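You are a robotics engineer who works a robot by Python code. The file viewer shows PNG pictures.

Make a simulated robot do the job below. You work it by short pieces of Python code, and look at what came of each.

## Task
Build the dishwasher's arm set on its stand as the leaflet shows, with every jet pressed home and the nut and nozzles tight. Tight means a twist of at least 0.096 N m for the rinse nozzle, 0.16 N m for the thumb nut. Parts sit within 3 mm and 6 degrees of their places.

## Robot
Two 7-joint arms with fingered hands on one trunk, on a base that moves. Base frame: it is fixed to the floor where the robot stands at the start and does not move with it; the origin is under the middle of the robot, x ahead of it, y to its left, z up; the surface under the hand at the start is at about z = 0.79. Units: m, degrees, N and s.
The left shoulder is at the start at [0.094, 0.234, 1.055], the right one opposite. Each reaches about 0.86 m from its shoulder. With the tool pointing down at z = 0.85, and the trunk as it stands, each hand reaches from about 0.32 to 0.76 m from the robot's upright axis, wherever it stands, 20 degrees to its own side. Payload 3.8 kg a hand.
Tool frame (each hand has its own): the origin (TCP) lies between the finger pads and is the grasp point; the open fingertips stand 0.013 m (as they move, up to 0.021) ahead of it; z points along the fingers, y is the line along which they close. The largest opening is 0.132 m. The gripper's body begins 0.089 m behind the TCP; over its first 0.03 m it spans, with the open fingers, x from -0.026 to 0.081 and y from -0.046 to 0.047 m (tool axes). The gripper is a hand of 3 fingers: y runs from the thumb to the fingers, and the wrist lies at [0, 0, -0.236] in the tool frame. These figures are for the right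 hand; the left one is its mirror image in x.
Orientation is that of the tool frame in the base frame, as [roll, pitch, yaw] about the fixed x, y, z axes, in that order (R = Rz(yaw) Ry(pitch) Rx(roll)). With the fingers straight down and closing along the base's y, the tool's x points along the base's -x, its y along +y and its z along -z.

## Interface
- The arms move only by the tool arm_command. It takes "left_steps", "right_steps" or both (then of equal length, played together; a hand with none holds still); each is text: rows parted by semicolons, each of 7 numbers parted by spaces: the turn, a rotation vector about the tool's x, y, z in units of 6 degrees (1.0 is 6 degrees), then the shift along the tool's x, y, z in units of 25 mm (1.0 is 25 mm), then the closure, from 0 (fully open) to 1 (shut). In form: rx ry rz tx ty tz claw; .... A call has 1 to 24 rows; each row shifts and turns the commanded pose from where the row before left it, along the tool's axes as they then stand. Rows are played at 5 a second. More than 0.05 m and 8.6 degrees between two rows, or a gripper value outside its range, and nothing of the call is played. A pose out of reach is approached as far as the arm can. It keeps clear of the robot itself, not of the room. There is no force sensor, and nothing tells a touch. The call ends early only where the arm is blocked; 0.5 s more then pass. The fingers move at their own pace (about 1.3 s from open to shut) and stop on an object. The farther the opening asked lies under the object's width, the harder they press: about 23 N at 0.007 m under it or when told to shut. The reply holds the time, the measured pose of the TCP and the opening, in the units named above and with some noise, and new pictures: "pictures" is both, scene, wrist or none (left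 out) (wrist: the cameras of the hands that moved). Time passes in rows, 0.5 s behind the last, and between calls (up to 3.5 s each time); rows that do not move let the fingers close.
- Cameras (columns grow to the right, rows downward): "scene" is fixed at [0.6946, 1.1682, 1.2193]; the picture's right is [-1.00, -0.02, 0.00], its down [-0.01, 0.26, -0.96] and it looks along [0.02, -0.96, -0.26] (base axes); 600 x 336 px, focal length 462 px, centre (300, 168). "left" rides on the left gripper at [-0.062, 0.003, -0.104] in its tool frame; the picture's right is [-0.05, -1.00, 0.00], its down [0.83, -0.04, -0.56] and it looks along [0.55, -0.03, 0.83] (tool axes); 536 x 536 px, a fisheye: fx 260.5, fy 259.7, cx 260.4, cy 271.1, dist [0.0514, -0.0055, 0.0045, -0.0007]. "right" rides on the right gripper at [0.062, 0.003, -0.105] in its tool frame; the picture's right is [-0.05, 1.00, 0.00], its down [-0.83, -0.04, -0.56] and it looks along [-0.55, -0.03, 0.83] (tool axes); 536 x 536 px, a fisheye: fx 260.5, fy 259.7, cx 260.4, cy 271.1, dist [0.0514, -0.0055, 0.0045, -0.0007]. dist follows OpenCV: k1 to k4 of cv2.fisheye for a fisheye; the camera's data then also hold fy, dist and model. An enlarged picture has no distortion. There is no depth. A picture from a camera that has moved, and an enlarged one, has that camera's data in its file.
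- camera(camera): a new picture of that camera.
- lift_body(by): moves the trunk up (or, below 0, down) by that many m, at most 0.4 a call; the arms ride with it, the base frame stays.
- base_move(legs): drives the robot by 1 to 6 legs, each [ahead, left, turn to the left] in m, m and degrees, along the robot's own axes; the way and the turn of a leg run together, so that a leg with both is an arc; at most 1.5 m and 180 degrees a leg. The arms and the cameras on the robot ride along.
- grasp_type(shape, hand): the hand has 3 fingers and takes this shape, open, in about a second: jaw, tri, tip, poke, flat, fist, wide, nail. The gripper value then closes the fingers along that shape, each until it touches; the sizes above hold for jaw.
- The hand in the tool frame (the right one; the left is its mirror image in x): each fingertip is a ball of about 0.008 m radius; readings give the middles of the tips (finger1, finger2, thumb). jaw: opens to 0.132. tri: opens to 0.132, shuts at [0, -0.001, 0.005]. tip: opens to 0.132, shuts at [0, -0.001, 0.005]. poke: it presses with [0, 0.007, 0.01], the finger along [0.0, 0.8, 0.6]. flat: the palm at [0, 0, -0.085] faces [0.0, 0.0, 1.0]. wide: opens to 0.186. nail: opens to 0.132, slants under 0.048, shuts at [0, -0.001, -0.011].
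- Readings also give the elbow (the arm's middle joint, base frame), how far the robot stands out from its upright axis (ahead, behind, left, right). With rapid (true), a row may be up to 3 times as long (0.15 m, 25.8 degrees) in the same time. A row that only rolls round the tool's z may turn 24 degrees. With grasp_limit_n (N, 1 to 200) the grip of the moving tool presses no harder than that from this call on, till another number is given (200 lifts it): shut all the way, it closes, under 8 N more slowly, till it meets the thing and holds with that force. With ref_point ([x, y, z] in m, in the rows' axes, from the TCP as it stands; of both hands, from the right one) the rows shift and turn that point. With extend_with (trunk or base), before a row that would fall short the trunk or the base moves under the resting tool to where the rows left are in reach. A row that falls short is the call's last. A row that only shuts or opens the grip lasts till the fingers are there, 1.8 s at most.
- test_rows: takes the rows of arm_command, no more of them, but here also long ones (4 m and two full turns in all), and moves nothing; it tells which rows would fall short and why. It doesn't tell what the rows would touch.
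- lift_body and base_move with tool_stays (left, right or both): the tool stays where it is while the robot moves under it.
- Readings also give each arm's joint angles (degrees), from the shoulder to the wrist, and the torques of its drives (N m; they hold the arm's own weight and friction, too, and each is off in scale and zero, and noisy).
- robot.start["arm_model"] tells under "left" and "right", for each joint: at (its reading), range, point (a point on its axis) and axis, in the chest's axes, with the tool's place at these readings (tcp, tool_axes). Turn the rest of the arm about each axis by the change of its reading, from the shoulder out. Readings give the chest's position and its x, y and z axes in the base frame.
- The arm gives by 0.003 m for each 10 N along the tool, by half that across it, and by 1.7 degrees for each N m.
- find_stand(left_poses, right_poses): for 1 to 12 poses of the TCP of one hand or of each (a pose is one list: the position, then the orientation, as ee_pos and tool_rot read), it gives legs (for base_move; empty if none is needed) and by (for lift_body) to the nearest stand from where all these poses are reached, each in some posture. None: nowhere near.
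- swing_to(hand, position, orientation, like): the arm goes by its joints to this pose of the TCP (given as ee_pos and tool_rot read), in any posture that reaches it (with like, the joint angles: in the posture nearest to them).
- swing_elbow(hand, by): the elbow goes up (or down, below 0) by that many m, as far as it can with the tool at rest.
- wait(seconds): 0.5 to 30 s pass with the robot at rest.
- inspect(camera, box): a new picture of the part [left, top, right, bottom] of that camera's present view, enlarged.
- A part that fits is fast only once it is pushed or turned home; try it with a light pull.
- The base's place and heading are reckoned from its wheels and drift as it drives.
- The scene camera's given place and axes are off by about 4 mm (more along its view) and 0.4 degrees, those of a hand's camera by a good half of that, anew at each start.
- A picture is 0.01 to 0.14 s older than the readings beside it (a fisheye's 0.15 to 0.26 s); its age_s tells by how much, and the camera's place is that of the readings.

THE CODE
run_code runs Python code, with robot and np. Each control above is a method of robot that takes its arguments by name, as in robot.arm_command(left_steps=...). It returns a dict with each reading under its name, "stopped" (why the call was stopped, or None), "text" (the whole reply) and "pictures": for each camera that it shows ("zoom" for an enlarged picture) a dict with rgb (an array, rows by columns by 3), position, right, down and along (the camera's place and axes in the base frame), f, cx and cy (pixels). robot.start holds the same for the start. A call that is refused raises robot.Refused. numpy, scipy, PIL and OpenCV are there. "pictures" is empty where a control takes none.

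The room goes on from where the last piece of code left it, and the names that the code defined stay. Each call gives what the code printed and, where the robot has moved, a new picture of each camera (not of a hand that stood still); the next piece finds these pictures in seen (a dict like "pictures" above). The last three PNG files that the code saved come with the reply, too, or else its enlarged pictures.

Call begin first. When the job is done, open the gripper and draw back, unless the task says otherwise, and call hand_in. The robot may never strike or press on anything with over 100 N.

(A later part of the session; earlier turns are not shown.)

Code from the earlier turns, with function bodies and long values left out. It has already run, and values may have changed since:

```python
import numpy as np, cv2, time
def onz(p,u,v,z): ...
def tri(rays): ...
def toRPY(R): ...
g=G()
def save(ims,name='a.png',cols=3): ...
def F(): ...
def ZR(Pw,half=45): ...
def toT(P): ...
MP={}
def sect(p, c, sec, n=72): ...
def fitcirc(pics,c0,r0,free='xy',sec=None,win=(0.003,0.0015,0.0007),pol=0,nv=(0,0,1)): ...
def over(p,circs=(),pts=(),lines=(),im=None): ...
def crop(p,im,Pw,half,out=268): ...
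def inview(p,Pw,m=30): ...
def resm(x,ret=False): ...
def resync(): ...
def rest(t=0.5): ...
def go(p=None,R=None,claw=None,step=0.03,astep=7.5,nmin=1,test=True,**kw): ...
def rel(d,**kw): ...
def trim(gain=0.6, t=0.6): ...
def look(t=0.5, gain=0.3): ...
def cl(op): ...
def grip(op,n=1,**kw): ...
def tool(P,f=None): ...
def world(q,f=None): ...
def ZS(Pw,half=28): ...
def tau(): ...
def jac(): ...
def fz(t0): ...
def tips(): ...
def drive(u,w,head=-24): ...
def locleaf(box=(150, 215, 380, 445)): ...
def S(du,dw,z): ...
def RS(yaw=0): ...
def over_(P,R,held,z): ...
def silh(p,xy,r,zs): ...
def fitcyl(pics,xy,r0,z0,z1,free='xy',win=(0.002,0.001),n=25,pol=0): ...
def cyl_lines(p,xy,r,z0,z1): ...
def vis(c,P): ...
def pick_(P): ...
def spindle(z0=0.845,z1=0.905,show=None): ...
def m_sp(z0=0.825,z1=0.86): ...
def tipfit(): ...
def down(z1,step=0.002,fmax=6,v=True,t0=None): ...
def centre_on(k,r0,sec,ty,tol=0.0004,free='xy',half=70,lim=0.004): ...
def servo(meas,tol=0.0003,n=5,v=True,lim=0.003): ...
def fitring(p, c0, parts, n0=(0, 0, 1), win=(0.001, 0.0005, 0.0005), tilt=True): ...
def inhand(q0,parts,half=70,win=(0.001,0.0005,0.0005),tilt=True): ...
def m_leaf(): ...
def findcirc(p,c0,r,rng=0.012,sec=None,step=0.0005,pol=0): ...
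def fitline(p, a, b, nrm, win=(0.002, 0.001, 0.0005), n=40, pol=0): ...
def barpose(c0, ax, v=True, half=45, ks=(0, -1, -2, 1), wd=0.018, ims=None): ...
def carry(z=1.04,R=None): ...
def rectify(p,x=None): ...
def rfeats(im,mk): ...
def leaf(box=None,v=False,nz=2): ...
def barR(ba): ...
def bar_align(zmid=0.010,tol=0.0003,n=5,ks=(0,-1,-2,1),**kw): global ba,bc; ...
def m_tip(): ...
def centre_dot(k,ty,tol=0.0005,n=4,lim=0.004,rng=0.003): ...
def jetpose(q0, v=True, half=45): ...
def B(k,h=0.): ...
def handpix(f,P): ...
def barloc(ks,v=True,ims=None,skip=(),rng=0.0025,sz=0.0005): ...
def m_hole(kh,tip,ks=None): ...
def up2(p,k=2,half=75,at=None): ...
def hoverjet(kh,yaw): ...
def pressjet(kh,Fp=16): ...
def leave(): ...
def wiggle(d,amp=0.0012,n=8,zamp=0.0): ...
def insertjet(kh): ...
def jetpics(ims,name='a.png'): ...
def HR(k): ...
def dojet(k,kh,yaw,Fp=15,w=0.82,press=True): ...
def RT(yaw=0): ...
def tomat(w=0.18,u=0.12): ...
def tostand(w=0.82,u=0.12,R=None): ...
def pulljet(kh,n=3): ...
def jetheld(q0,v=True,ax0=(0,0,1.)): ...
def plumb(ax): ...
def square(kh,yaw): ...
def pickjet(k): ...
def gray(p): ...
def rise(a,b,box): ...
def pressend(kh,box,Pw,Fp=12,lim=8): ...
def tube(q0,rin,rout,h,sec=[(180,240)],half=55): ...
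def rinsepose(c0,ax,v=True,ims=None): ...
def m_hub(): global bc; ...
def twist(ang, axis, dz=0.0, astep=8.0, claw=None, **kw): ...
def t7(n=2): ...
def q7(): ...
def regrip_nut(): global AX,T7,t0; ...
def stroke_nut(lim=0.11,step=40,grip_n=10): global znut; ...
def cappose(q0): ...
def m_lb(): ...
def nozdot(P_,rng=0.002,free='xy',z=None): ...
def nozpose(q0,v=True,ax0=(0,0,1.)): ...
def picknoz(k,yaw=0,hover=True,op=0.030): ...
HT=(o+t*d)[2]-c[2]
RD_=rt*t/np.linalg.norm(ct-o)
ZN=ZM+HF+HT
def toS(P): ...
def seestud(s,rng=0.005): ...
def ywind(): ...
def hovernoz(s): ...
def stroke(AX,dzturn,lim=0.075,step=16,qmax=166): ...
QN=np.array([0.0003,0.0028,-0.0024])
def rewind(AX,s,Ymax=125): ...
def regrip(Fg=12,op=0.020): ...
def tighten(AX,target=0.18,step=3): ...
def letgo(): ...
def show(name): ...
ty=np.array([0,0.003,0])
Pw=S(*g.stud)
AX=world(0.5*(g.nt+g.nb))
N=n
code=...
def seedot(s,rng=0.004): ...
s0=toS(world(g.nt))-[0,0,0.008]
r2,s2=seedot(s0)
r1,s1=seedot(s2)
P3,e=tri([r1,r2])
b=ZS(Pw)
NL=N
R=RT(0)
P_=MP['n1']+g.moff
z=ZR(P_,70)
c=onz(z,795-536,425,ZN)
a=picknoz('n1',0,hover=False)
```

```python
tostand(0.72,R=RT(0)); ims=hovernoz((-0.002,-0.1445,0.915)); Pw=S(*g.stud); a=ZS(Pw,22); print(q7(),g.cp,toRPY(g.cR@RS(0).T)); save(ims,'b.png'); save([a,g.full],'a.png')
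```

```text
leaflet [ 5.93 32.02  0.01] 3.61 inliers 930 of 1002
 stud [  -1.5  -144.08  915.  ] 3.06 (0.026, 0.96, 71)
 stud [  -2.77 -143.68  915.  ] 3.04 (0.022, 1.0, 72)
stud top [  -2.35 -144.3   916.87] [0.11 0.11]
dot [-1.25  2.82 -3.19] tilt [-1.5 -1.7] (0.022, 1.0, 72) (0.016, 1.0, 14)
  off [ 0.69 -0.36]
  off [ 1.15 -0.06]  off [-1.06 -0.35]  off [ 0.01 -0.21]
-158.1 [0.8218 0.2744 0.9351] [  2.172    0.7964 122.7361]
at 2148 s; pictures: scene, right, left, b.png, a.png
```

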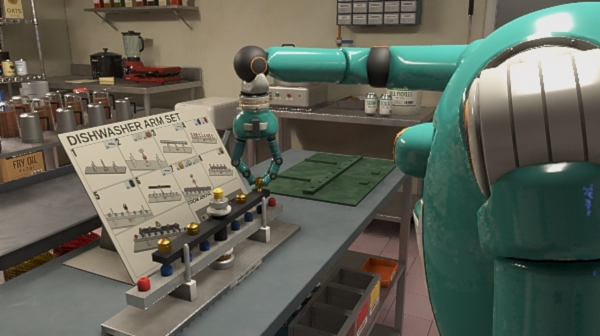

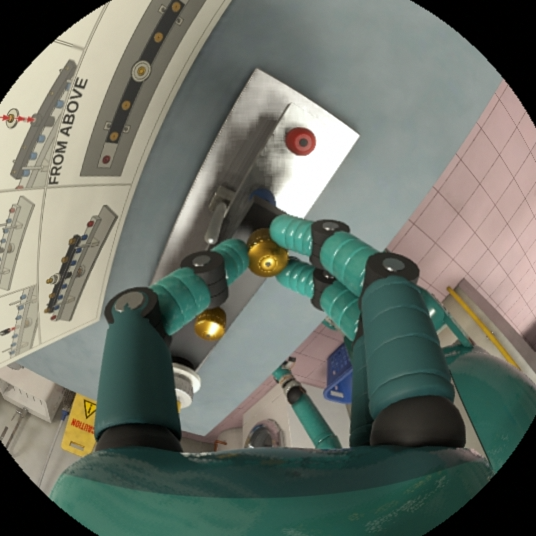

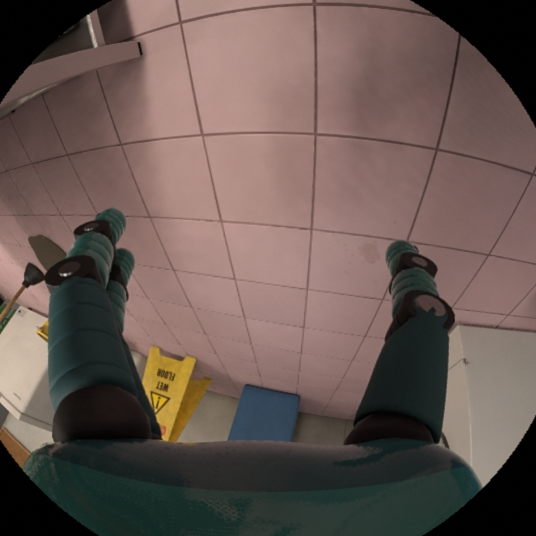

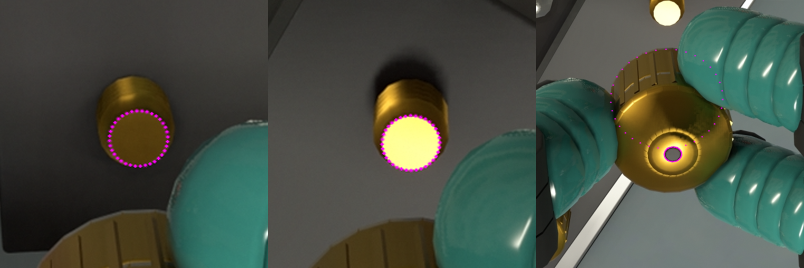

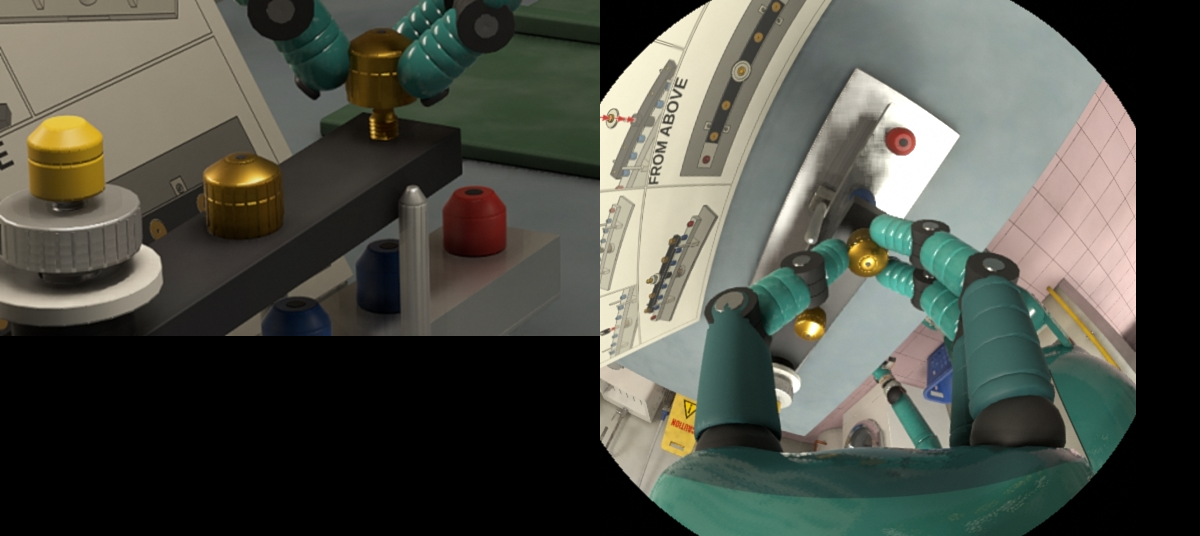

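```python
rest(); a=ZS(Pw,22); t0=tau(); g.T7=t7(2); bx=(425,115,470,180); ims=[]
for i in range(18):
    dd=(0.9096+g.nb[2]-g.cp[2])*1000
    dw=-0.0001 if -2<dd<5 else 0
    rel(S(0,dw,-0.001)-S(0,0,0)); F_=fz(t0); b=ZS(Pw,22); dd=(0.9096+g.nb[2]-g.cp[2])*1000
    px=rise(b,a,(430,125,470,215)) ; print('%.1fmm %.1fN %dpx'%(dd,F_,px),end='; ')
    if i%3==2: ims.append(b['rgb'][:260,250:520])
    if F_>3 or dd>6.2: break
look(); save(ims+[b['rgb'][:260,250:520]],'b.png',6); save([a,b,ZR(world(g.nt),60)])
```

```text
-8.8mm -0.1N 0px; -7.8mm 1.1N 0px; -6.8mm 0.3N 0px; -5.8mm 0.4N 0px; -4.8mm -0.2N 0px; -3.8mm 0.7N 1px; -2.8mm 0.0N 3px; -1.8mm 0.8N 0px; -0.8mm 0.6N 6px; 0.2mm -0.1N 5px; 1.2mm 0.3N 8px; 2.2mm 0.8N 13px; 3.2mm 0.7N 17px; 4.2mm 0.4N 19px; 5.2mm 1.1N 23px; 6.2mm 1.3N 41px;
at 2159 s; pictures: scene, right, b.png, a.png
```

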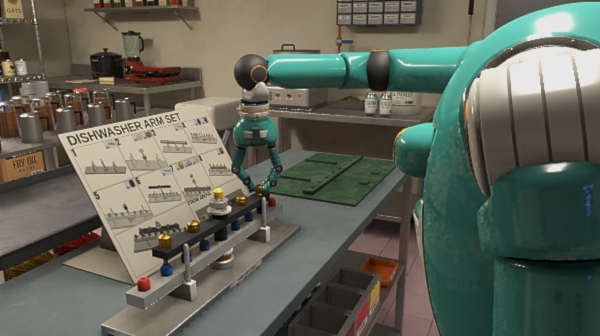

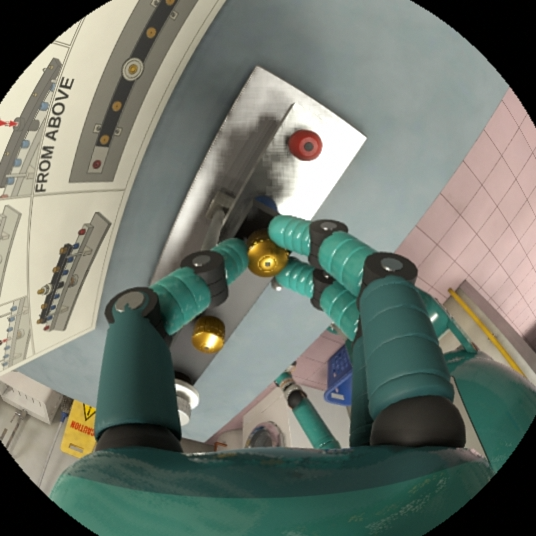

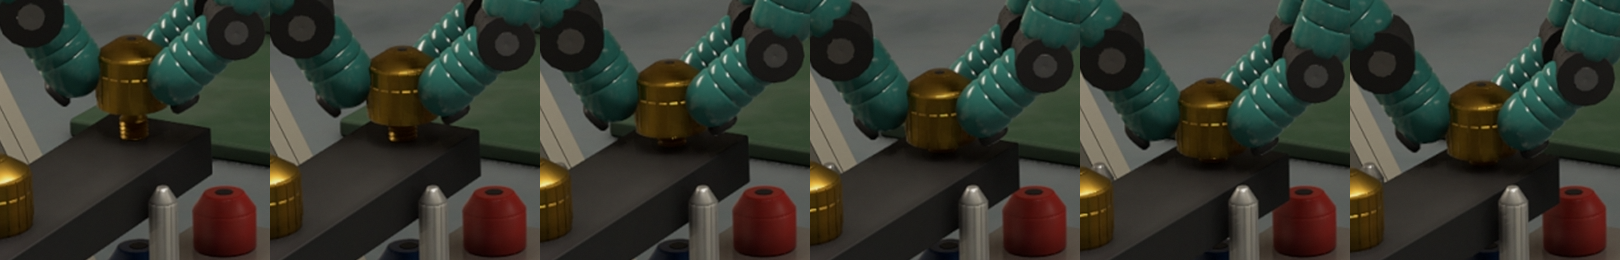

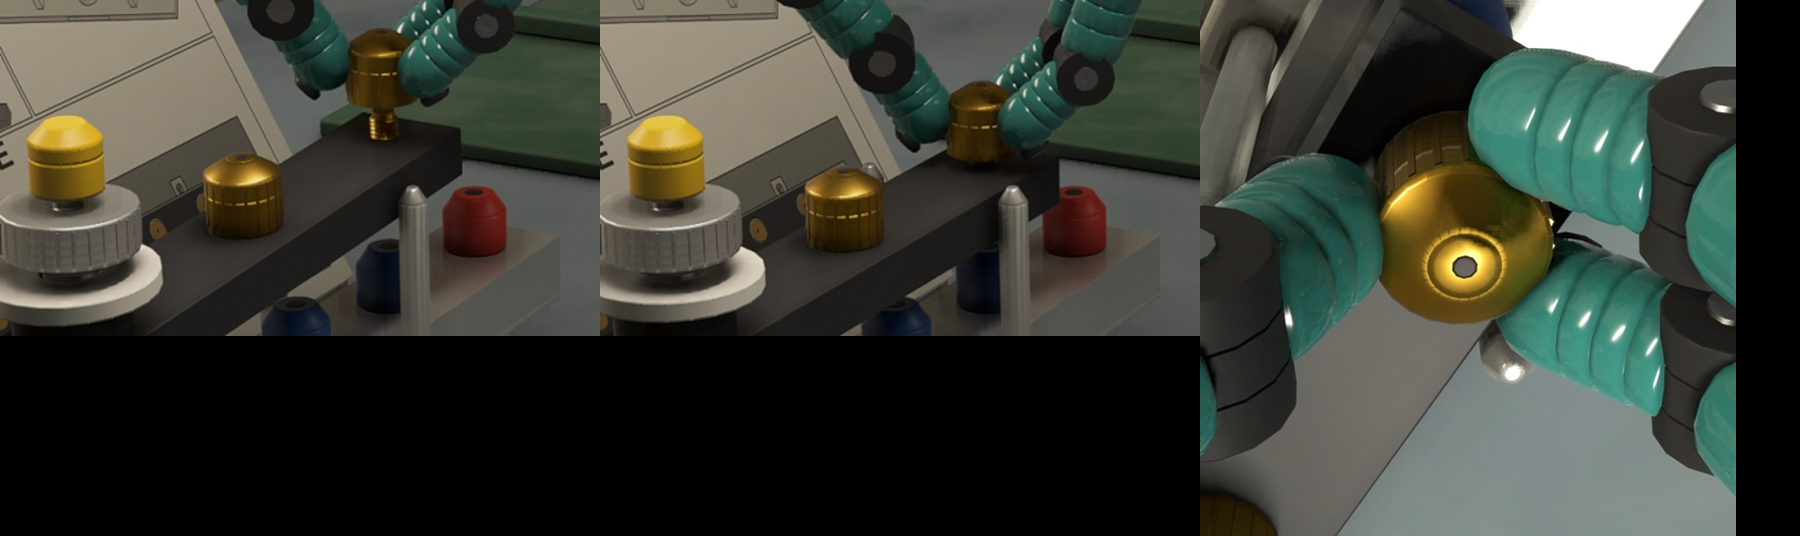

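```python
leaf(); print(toS(world(g.nb))*1000)
rel(S(0.0015,0,-0.001)-S(0,0,0)); b=ZS(Pw,22); print(fz(t0))
AX=world(0.5*(g.nt+g.nb)); print(toS(AX)*1000); done,n=stroke(AX,0.0); N=n; look(); c=ZS(Pw,22); print(done,N,q7(),fz(t0)); save([b,c,ZR(world(g.nt),60)])
```

```text
[  -1.9945 -145.3351  903.5856]
1.2722918396341303
[  -2.012  -145.2971  913.0734]
[-0.03, 0.03, 0.03, 0.04, 0.03, 0.03, 0.03, 0.06, 0.04, 0.05, 0.03, 0.02, -0.01, -0.04, 0.02, 0.06, 0.05, 0.02, 0.02, 0.03] 320
False 320 162.2 -0.3010790532242205
at 2177 s; pictures: scene, right, a.png
```

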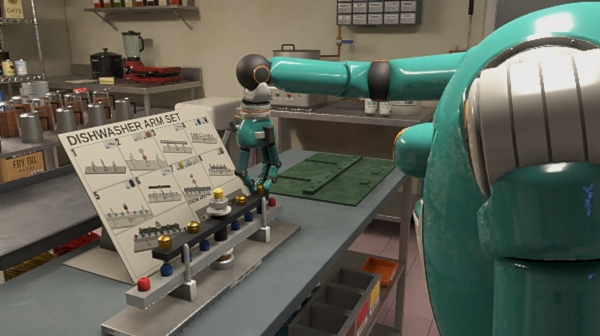

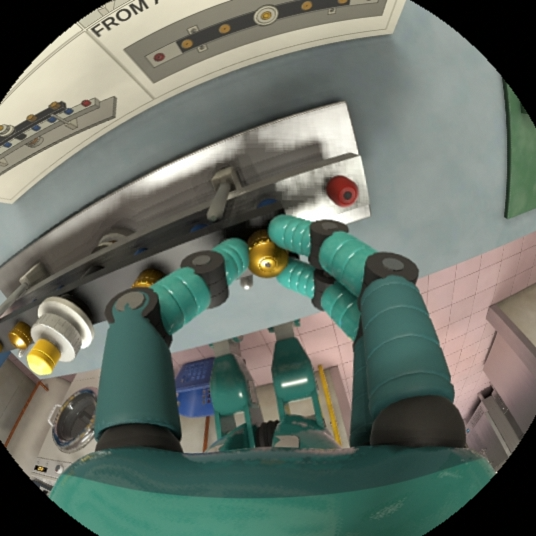

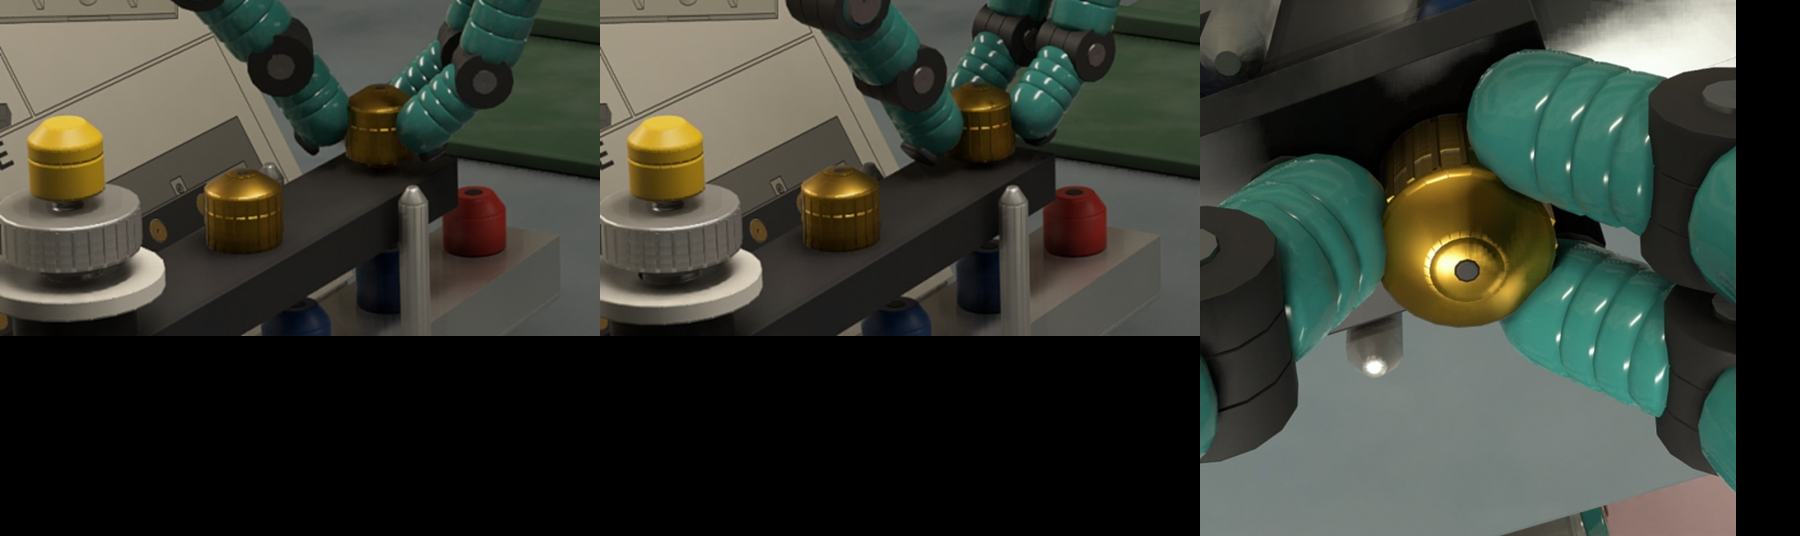

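```python
rewind(AX,toS(world(g.nt))); b=ZS(Pw,22); print(q7(),g.cp); save([b,g.z,ZS(S(0,0,0.9),90)])
```

```text
dot [  -2.71 -144.55  923.51] [0.01 0.01]
-158.6 [0.8231 0.2729 0.9274]
at 2190 s; pictures: scene, right, a.png
```

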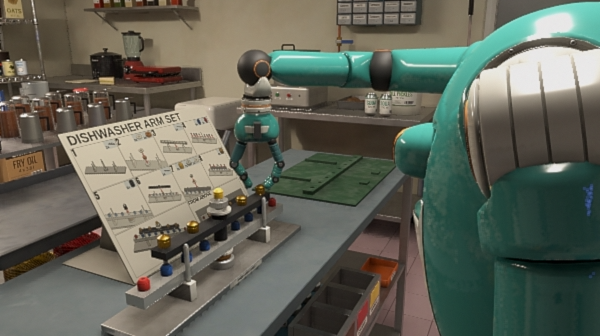

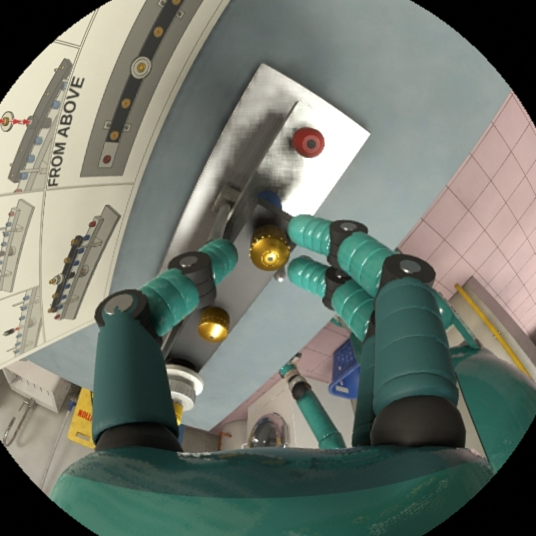

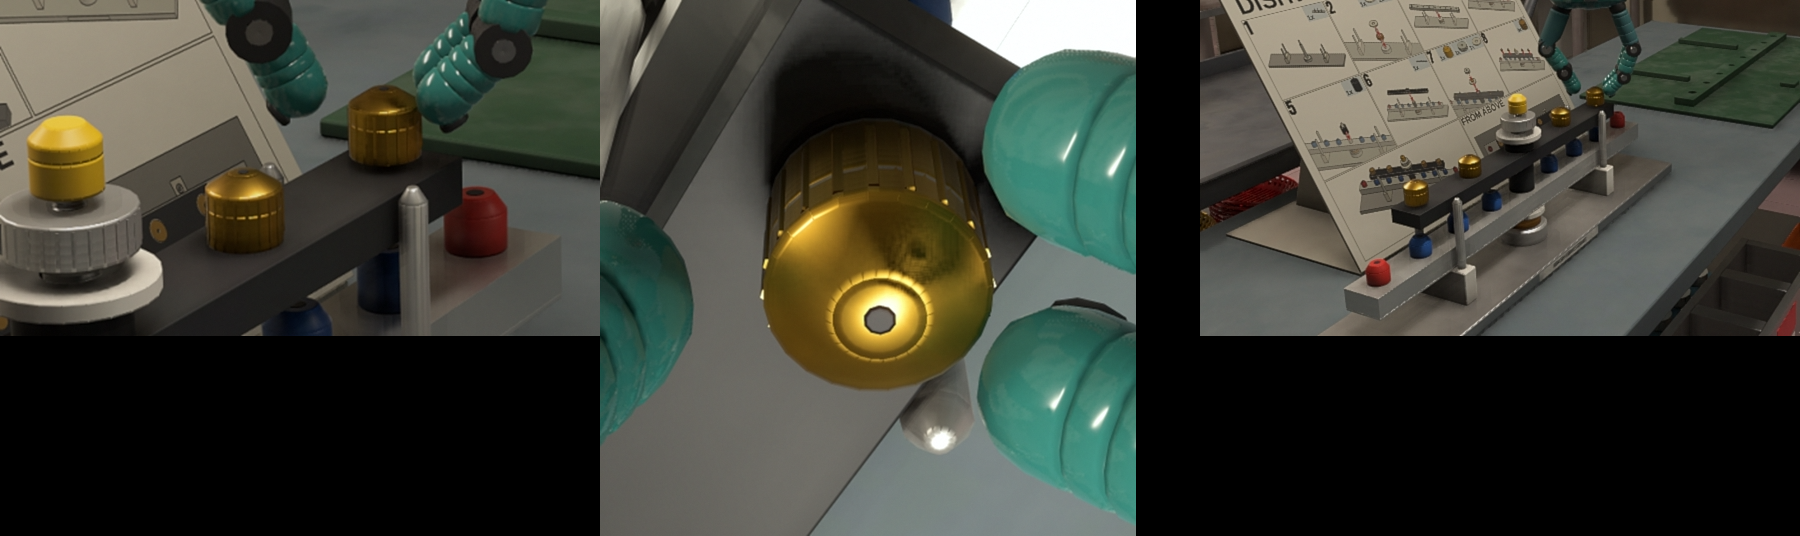

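```python
code='''
def regripc():
    AX=regrip(); d=S(-0.8*g.dot[0],0,0)-S(0,0,0)
    if np.linalg.norm(d)>0.0006: rel(d); AX=AX+d; g.dot[0]*=0.2
    return AX
'''
open('/workdir/lib35.py','w').write(code); exec(code)
AX=regripc(); done,n=stroke(AX,0.00125); N+=n; c=ZS(Pw,22)
if not done:
    rewind(AX,g.dot-[0,0,0.0011]); b=ZS(Pw,22)
print(done,N,q7()); save([c,b,g.z])
```

```text
[0.03, 0.03, 0.03, 0.04, 0.03, -0.05, 0.03, 0.06, 0.02, -0.05, 0.03, 0.04, 0.04, 0.04, 0.01, -0.05, 0.05, -0.02, 0.04, 0.02] 320
dot [   1.02 -145.57  922.52] [0.02 0.02]
False 640 -157.7
at 2226 s; pictures: scene, a.png
```

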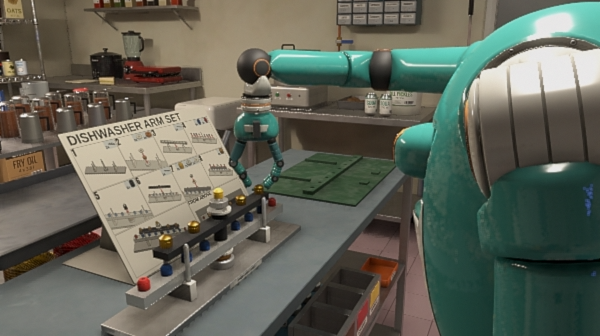

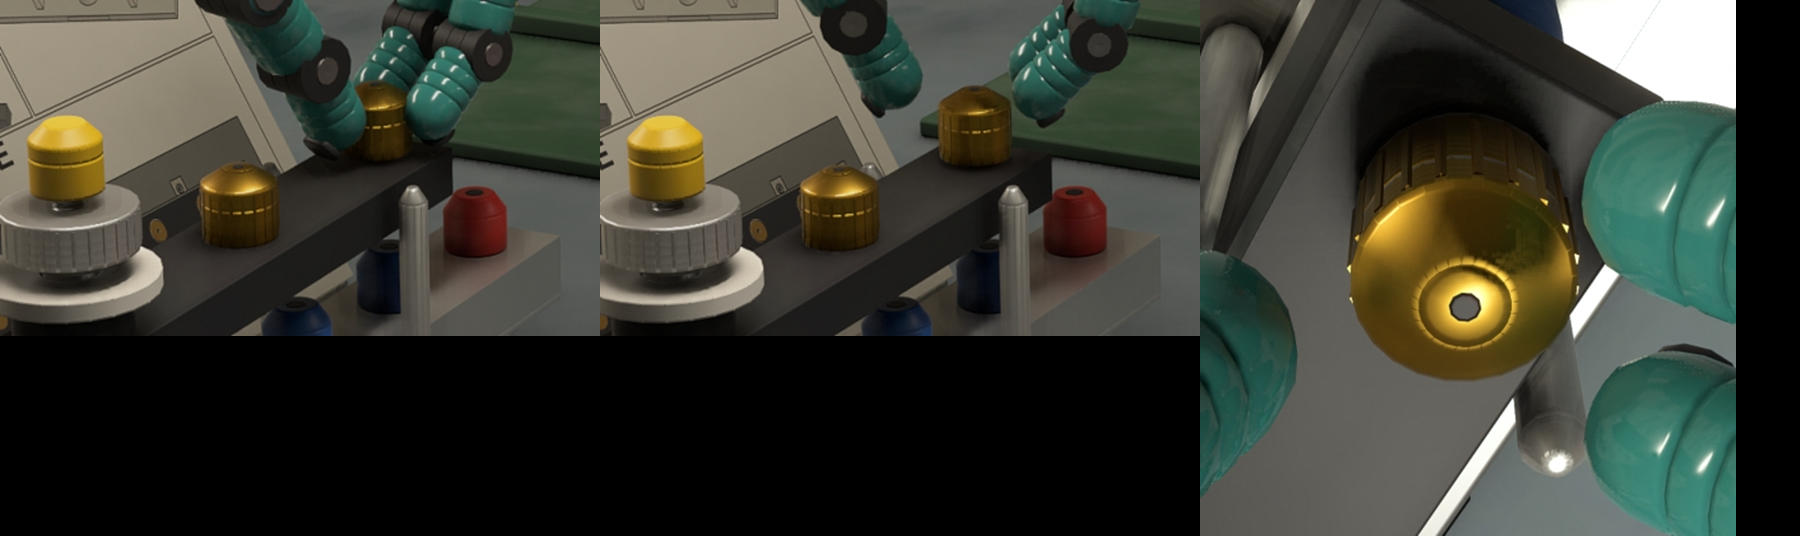

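```python
for i in range(2):
    AX=regripc(); done,n=stroke(AX,0.00125); N+=n; c=ZS(Pw,22)
    if done or i==1: break
    rewind(AX,g.dot-[0,0,0.0011]); b=ZS(Pw,22)
look(); print(done,N,q7()); save([b,c,ZR(world(QN),60)])
```

```text
[0.02, -0.03, -0.03, -0.03, 0.03, 0.03, 0.03, -0.04, 0.03, 0.03, 0.03, 0.03, 0.06, 0.05, 0.06, 0.03, -0.02, 0.03, -0.02, -0.04] 320
dot [  -1.73 -145.62  921.36] [0.11 0.11]
[0.04, 0.03, 0.06, 0.02, 0.04, 0.04, 0.05, 0.14] 128
True 1088 -30.2
at 2281 s; pictures: scene, right, a.png
```

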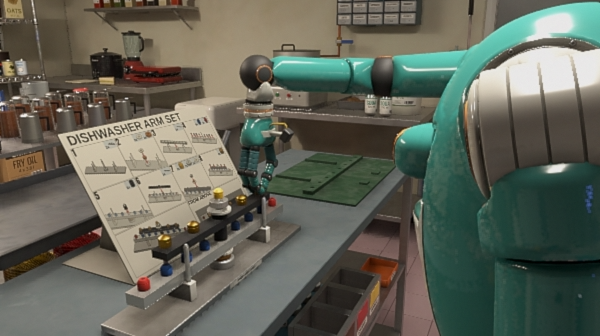

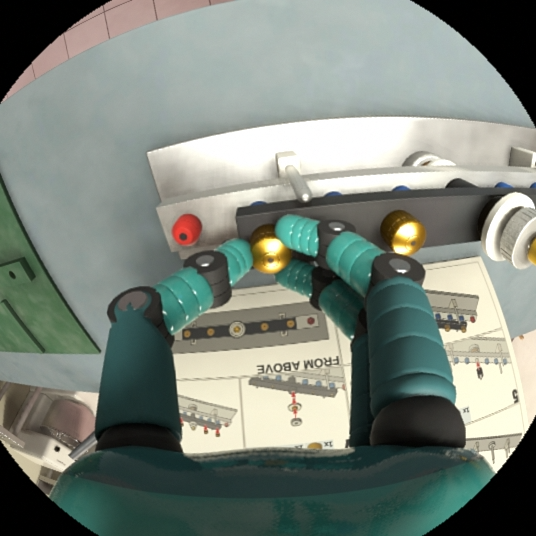

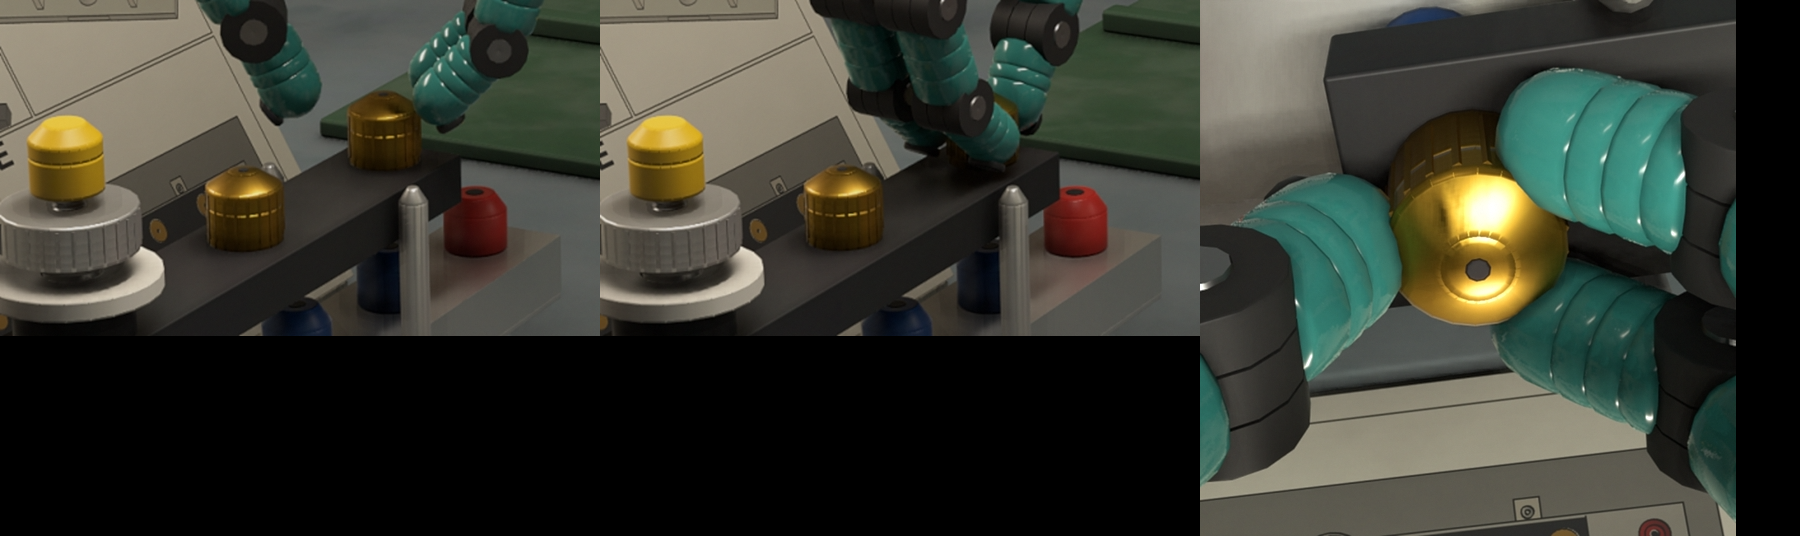

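```python
rel([0,0,0.0015]); ok,i1,i2=tighten(AX,0.19); t=t7(6)-g.T7; print(ok,q7(),'held',t)
if t<0.18:
    for i in range(4):
        twist(-3,AX); t=t7(5)-g.T7; print(round(t,3))
        if t>0.185: break
save([i1,i2,ZS(Pw,22)])
```

```text
tighten [0.143, 0.153, 0.177, 0.197]
True -21.4 held 0.1819047619047619
at 2291 s; pictures: scene, right, a.png
```

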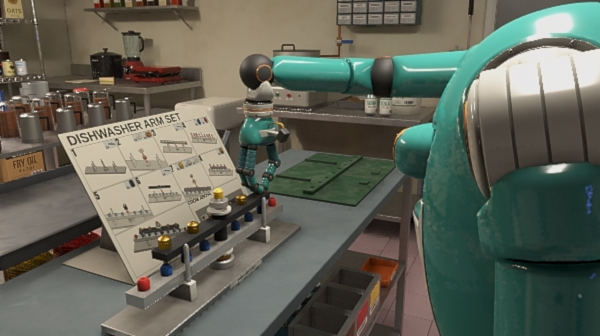

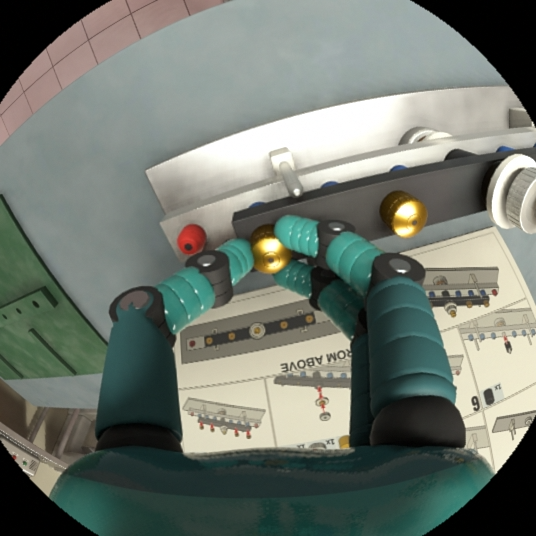

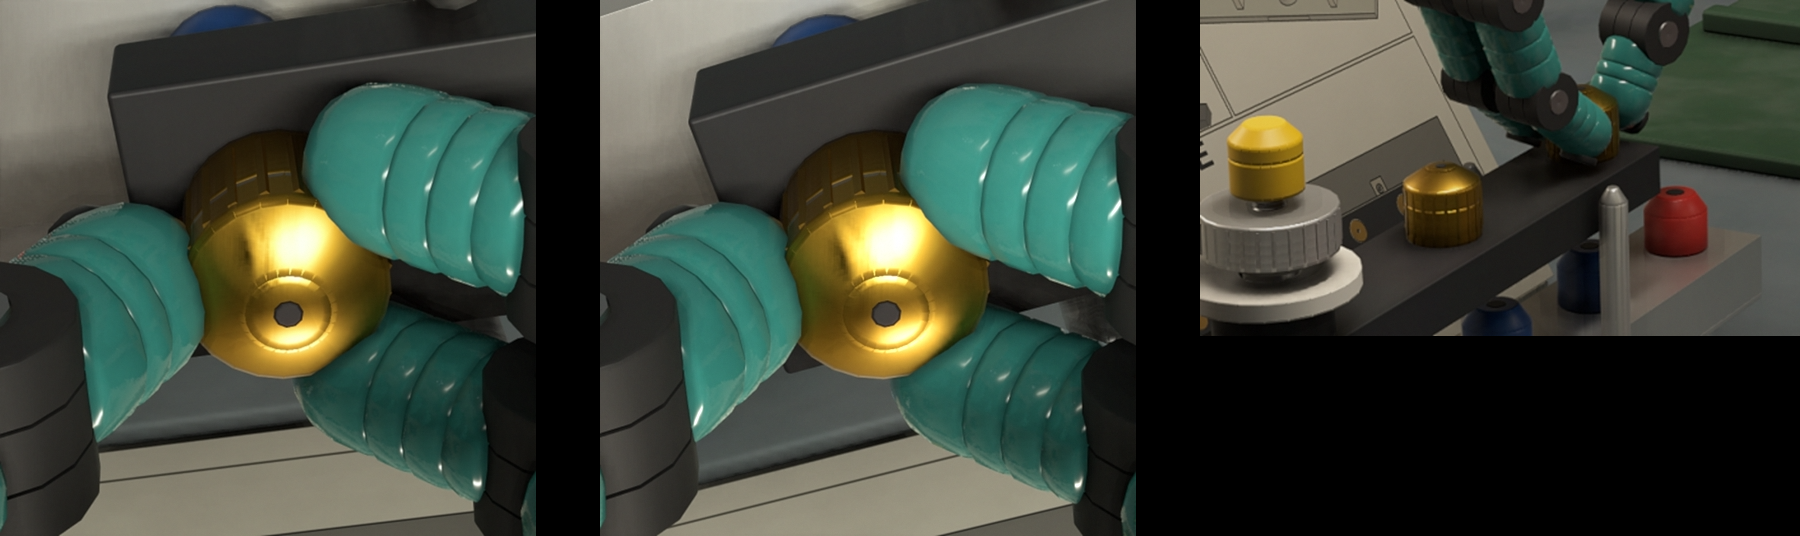

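```python
twist(-3,AX); print('held',t7(6)-g.T7); rel([0,0,-0.0012]); letgo(); look(); c=ZS(Pw,22)
tostand(0.86,R=RT(0)); s=np.array([0.001,0.1452,0.9235]); R=RS(0)
go(over_(S(*s),R,QN,1.0),R,step=0.02,claw=cl(0.024)); go([g.cp[0],g.cp[1],0.94],step=0.01); trim(); look(); leaf(); r1,s1=seedot(s,0.006); print(s1*1000); Pw=S(*s); save([c,ZS(Pw),over(g.z,[(S(*s1),RD_)])])
```

```text
held 0.19190476190476188
free torque 0.003
leaflet [ 6.04 33.32  0.  ] 3.65 inliers 970 of 1091
[  0.8631 144.8344 923.5   ]
at 2313 s; pictures: scene, right, left, a.png
```

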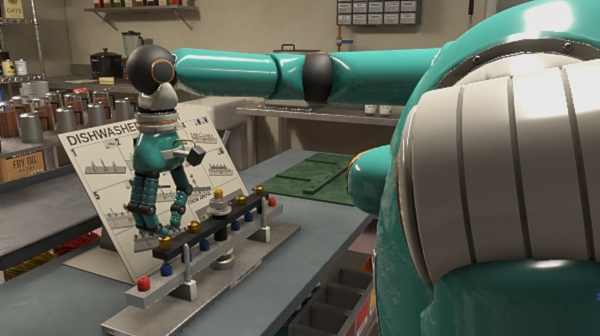

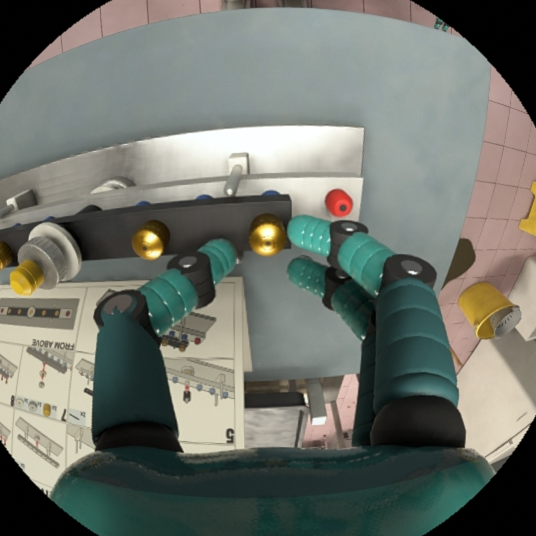

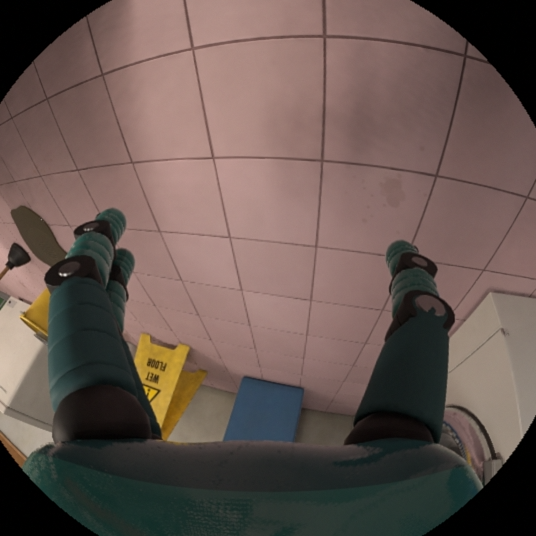

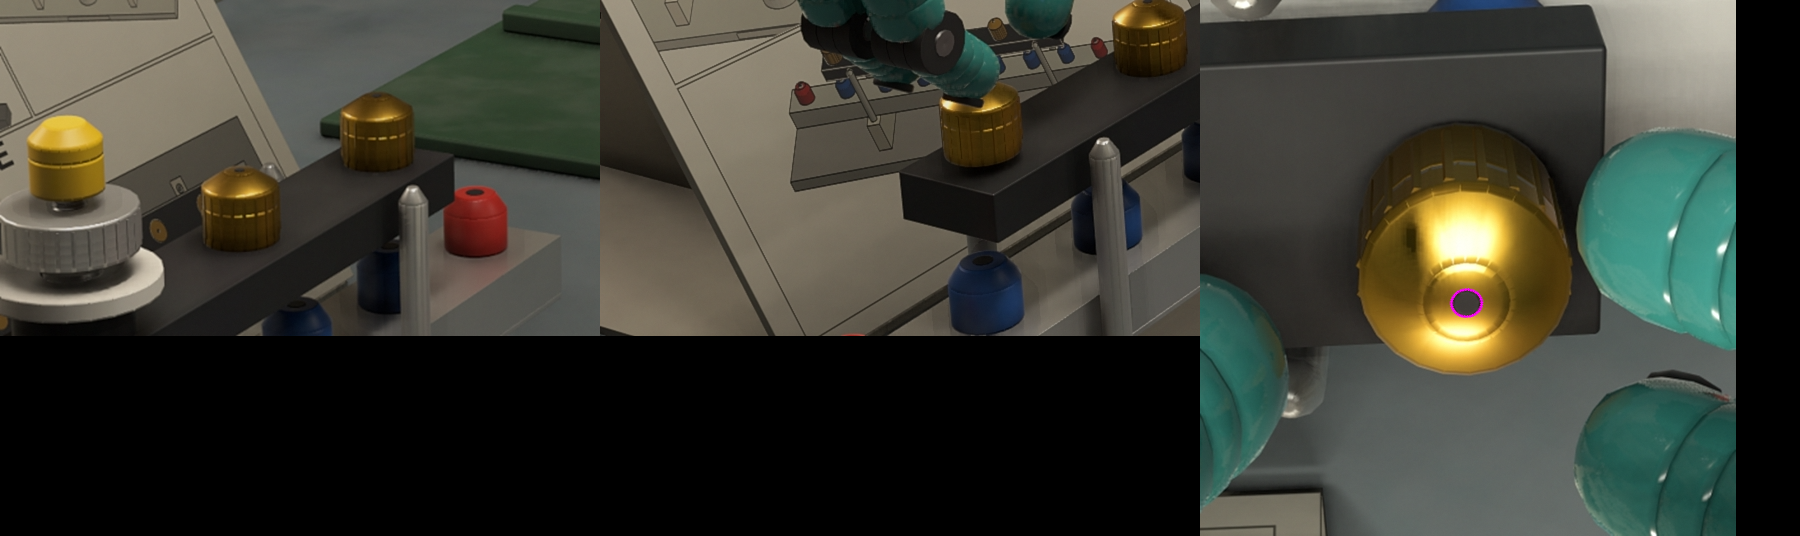

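```python
AX=S(*s1); twist(112,AX,astep=8.4); look(); leaf(); r2,s2=seedot(s1,0.003); P3,e=tri([r1,r2]); o,d=r2; g.dot=o+d*(P3[2]-o[2])/d[2]; print(g.dot*1000,e,q7())
N=NL
AX=regripc(); done,n=stroke(AX,0.00125); N+=n; c=ZS(Pw)
if not done:
    rewind(AX,g.dot-[0,0,0.0011],112); b=ZS(Pw)
print(done,N,q7()); save([c,b,g.z])
```

```text
[  0.6752 144.5796 923.5493] [0.00014448429692852846, 0.00014448429692869128] -136.1
leaflet [ 6.15 32.45  0.07] 3.49 inliers 29 of 38
[0.05, 0.02, 0.06, 0.05, -0.01, 0.05, 0.05, -0.03, 0.06, 0.06, 0.05, 0.05, 0.04, 0.05, 0.06, -0.01, 0.04, -0.01] 288
dot [ -1.21 144.69 922.55] [0.09 0.09]
False 592 -136.1
at 2352 s; pictures: scene, right, a.png
```

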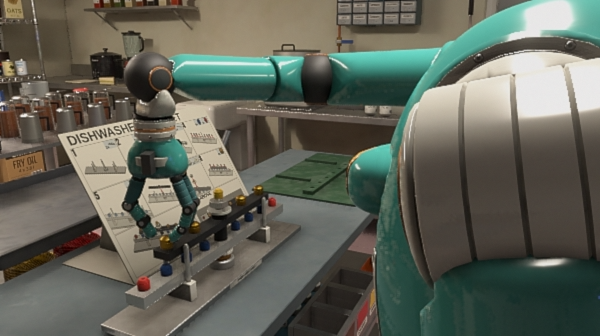

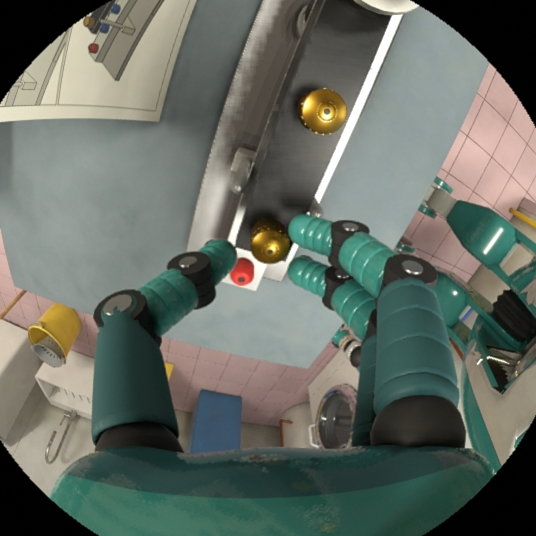

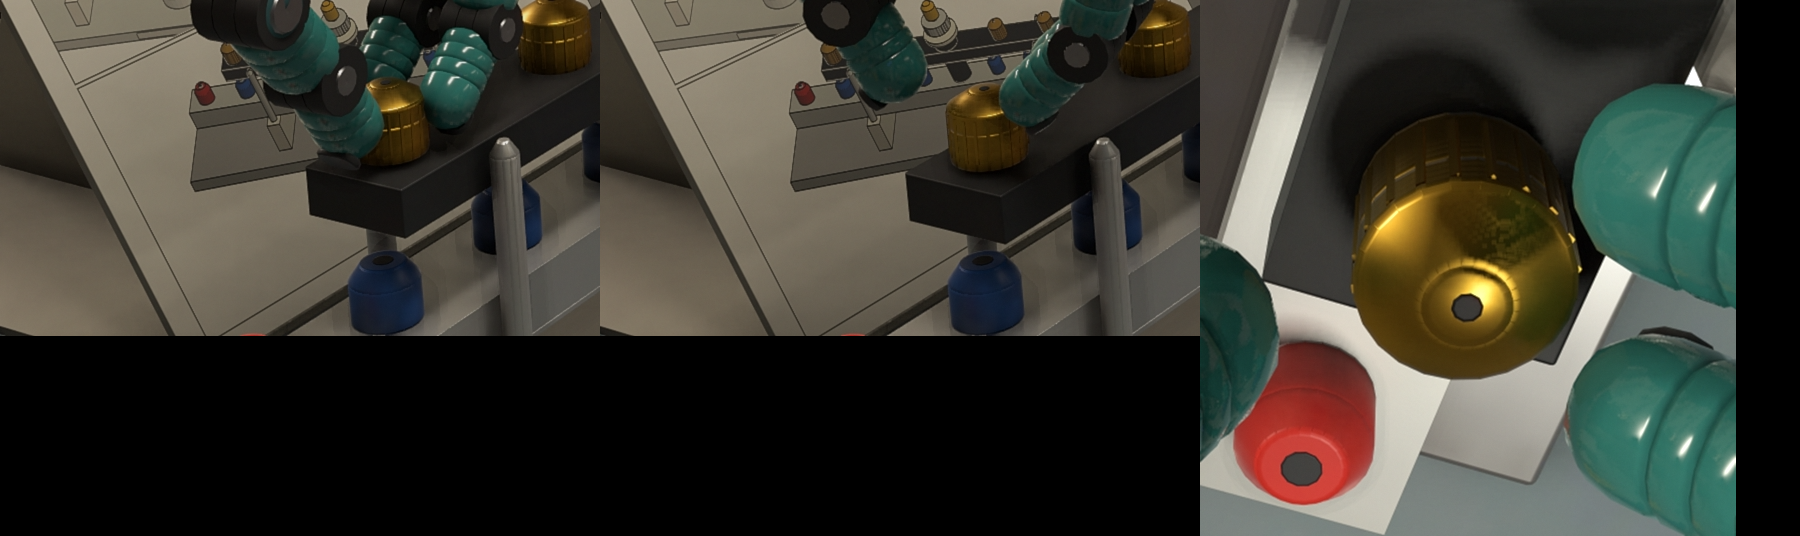

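```python
for i in range(2):
    AX=regripc(); rel([0,0,0.001]); done,n=stroke(AX,0.00125); N+=n; c=ZS(Pw)
    if done or i==1: break
    rewind(AX,g.dot-[0,0,0.001],112); b=ZS(Pw)
look(); print(done,N,q7()); save([b,c,ZR(world(QN),60)])
```

```text
leaflet [ 6.67 33.41 -0.39] 3.43 inliers 29 of 37
[-0.03, 0.01, 0.0, 0.05, 0.04, 0.0, 0.03, 0.05, 0.05, 0.02, 0.05, -0.02, 0.04, 0.04, 0.03, 0.0, 0.03, -0.03] 288
dot [  0.46 144.9  921.69] [0.06 0.06]
leaflet [ 6.62 33.59  0.12] 3.49 inliers 29 of 36
[-0.03, -0.03, 0.05, 0.05, 0.04, 0.03, 0.01, 0.03, 0.03, 0.01, -0.03, 0.05, 0.14] 208
True 1088 72.1
at 2408 s; pictures: scene, right, a.png
```

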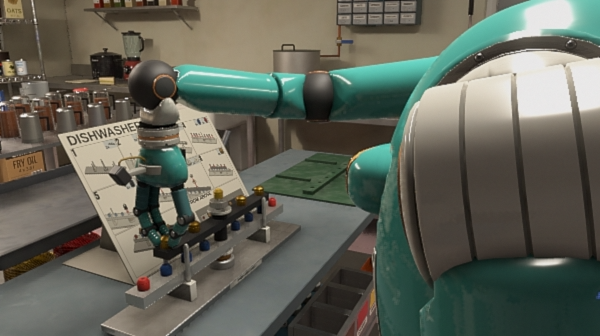

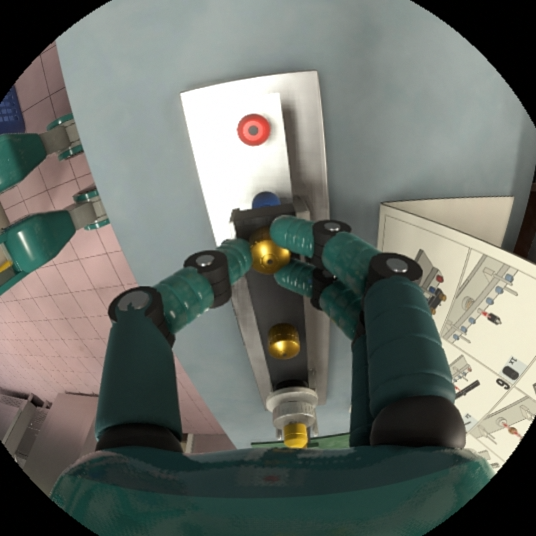

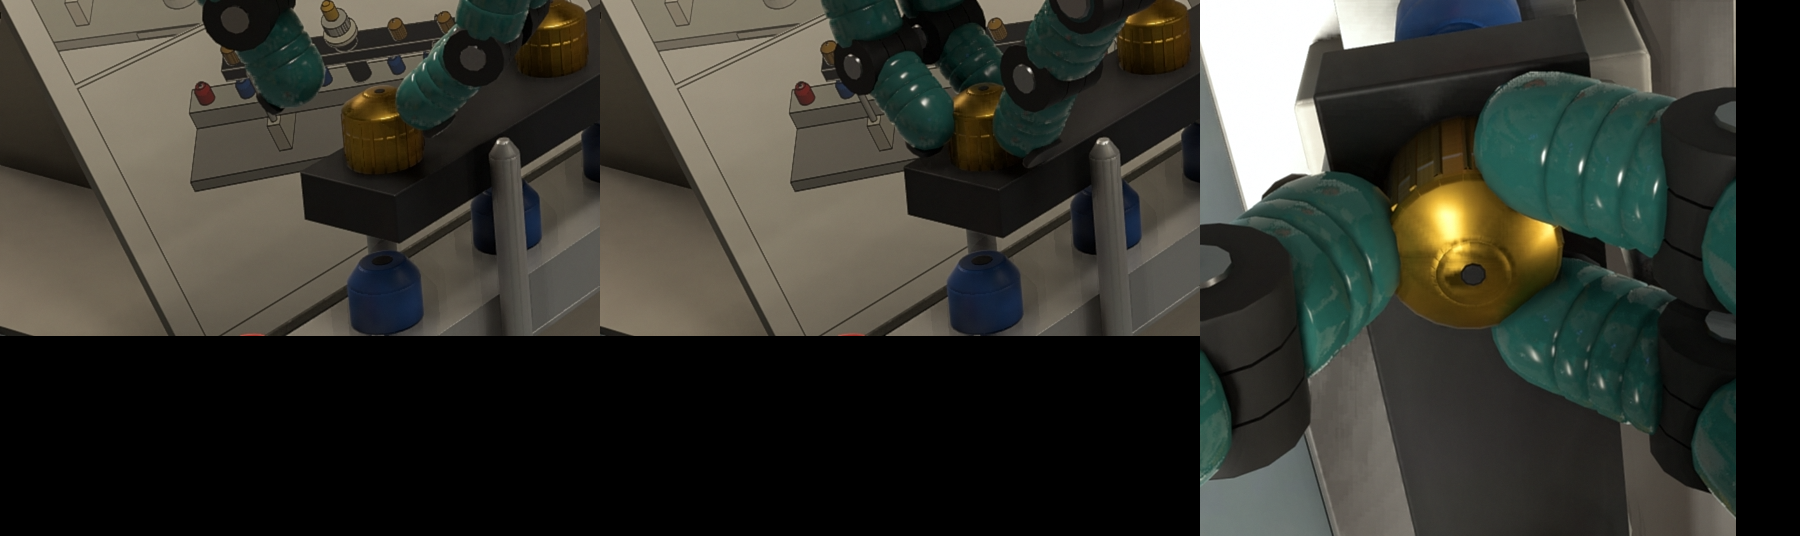

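```python
rel([0,0,0.001]); ok,i1,i2=tighten(AX,0.19); t=t7(6)-g.T7; print(ok,q7(),'held',t,g.cp[2])
if t<0.19:
    for i in range(4):
        twist(-3,AX); t=t7(5)-g.T7; print(round(t,3))
        if t>0.19: break
save([i1,i2,ZS(Pw)])
```

```text
tighten [0.113, 0.15, 0.153, 0.177, 0.19]
True 84.1 held 0.16523809523809524 0.9206526955004102
0.212
at 2424 s; pictures: scene, right, a.png
```

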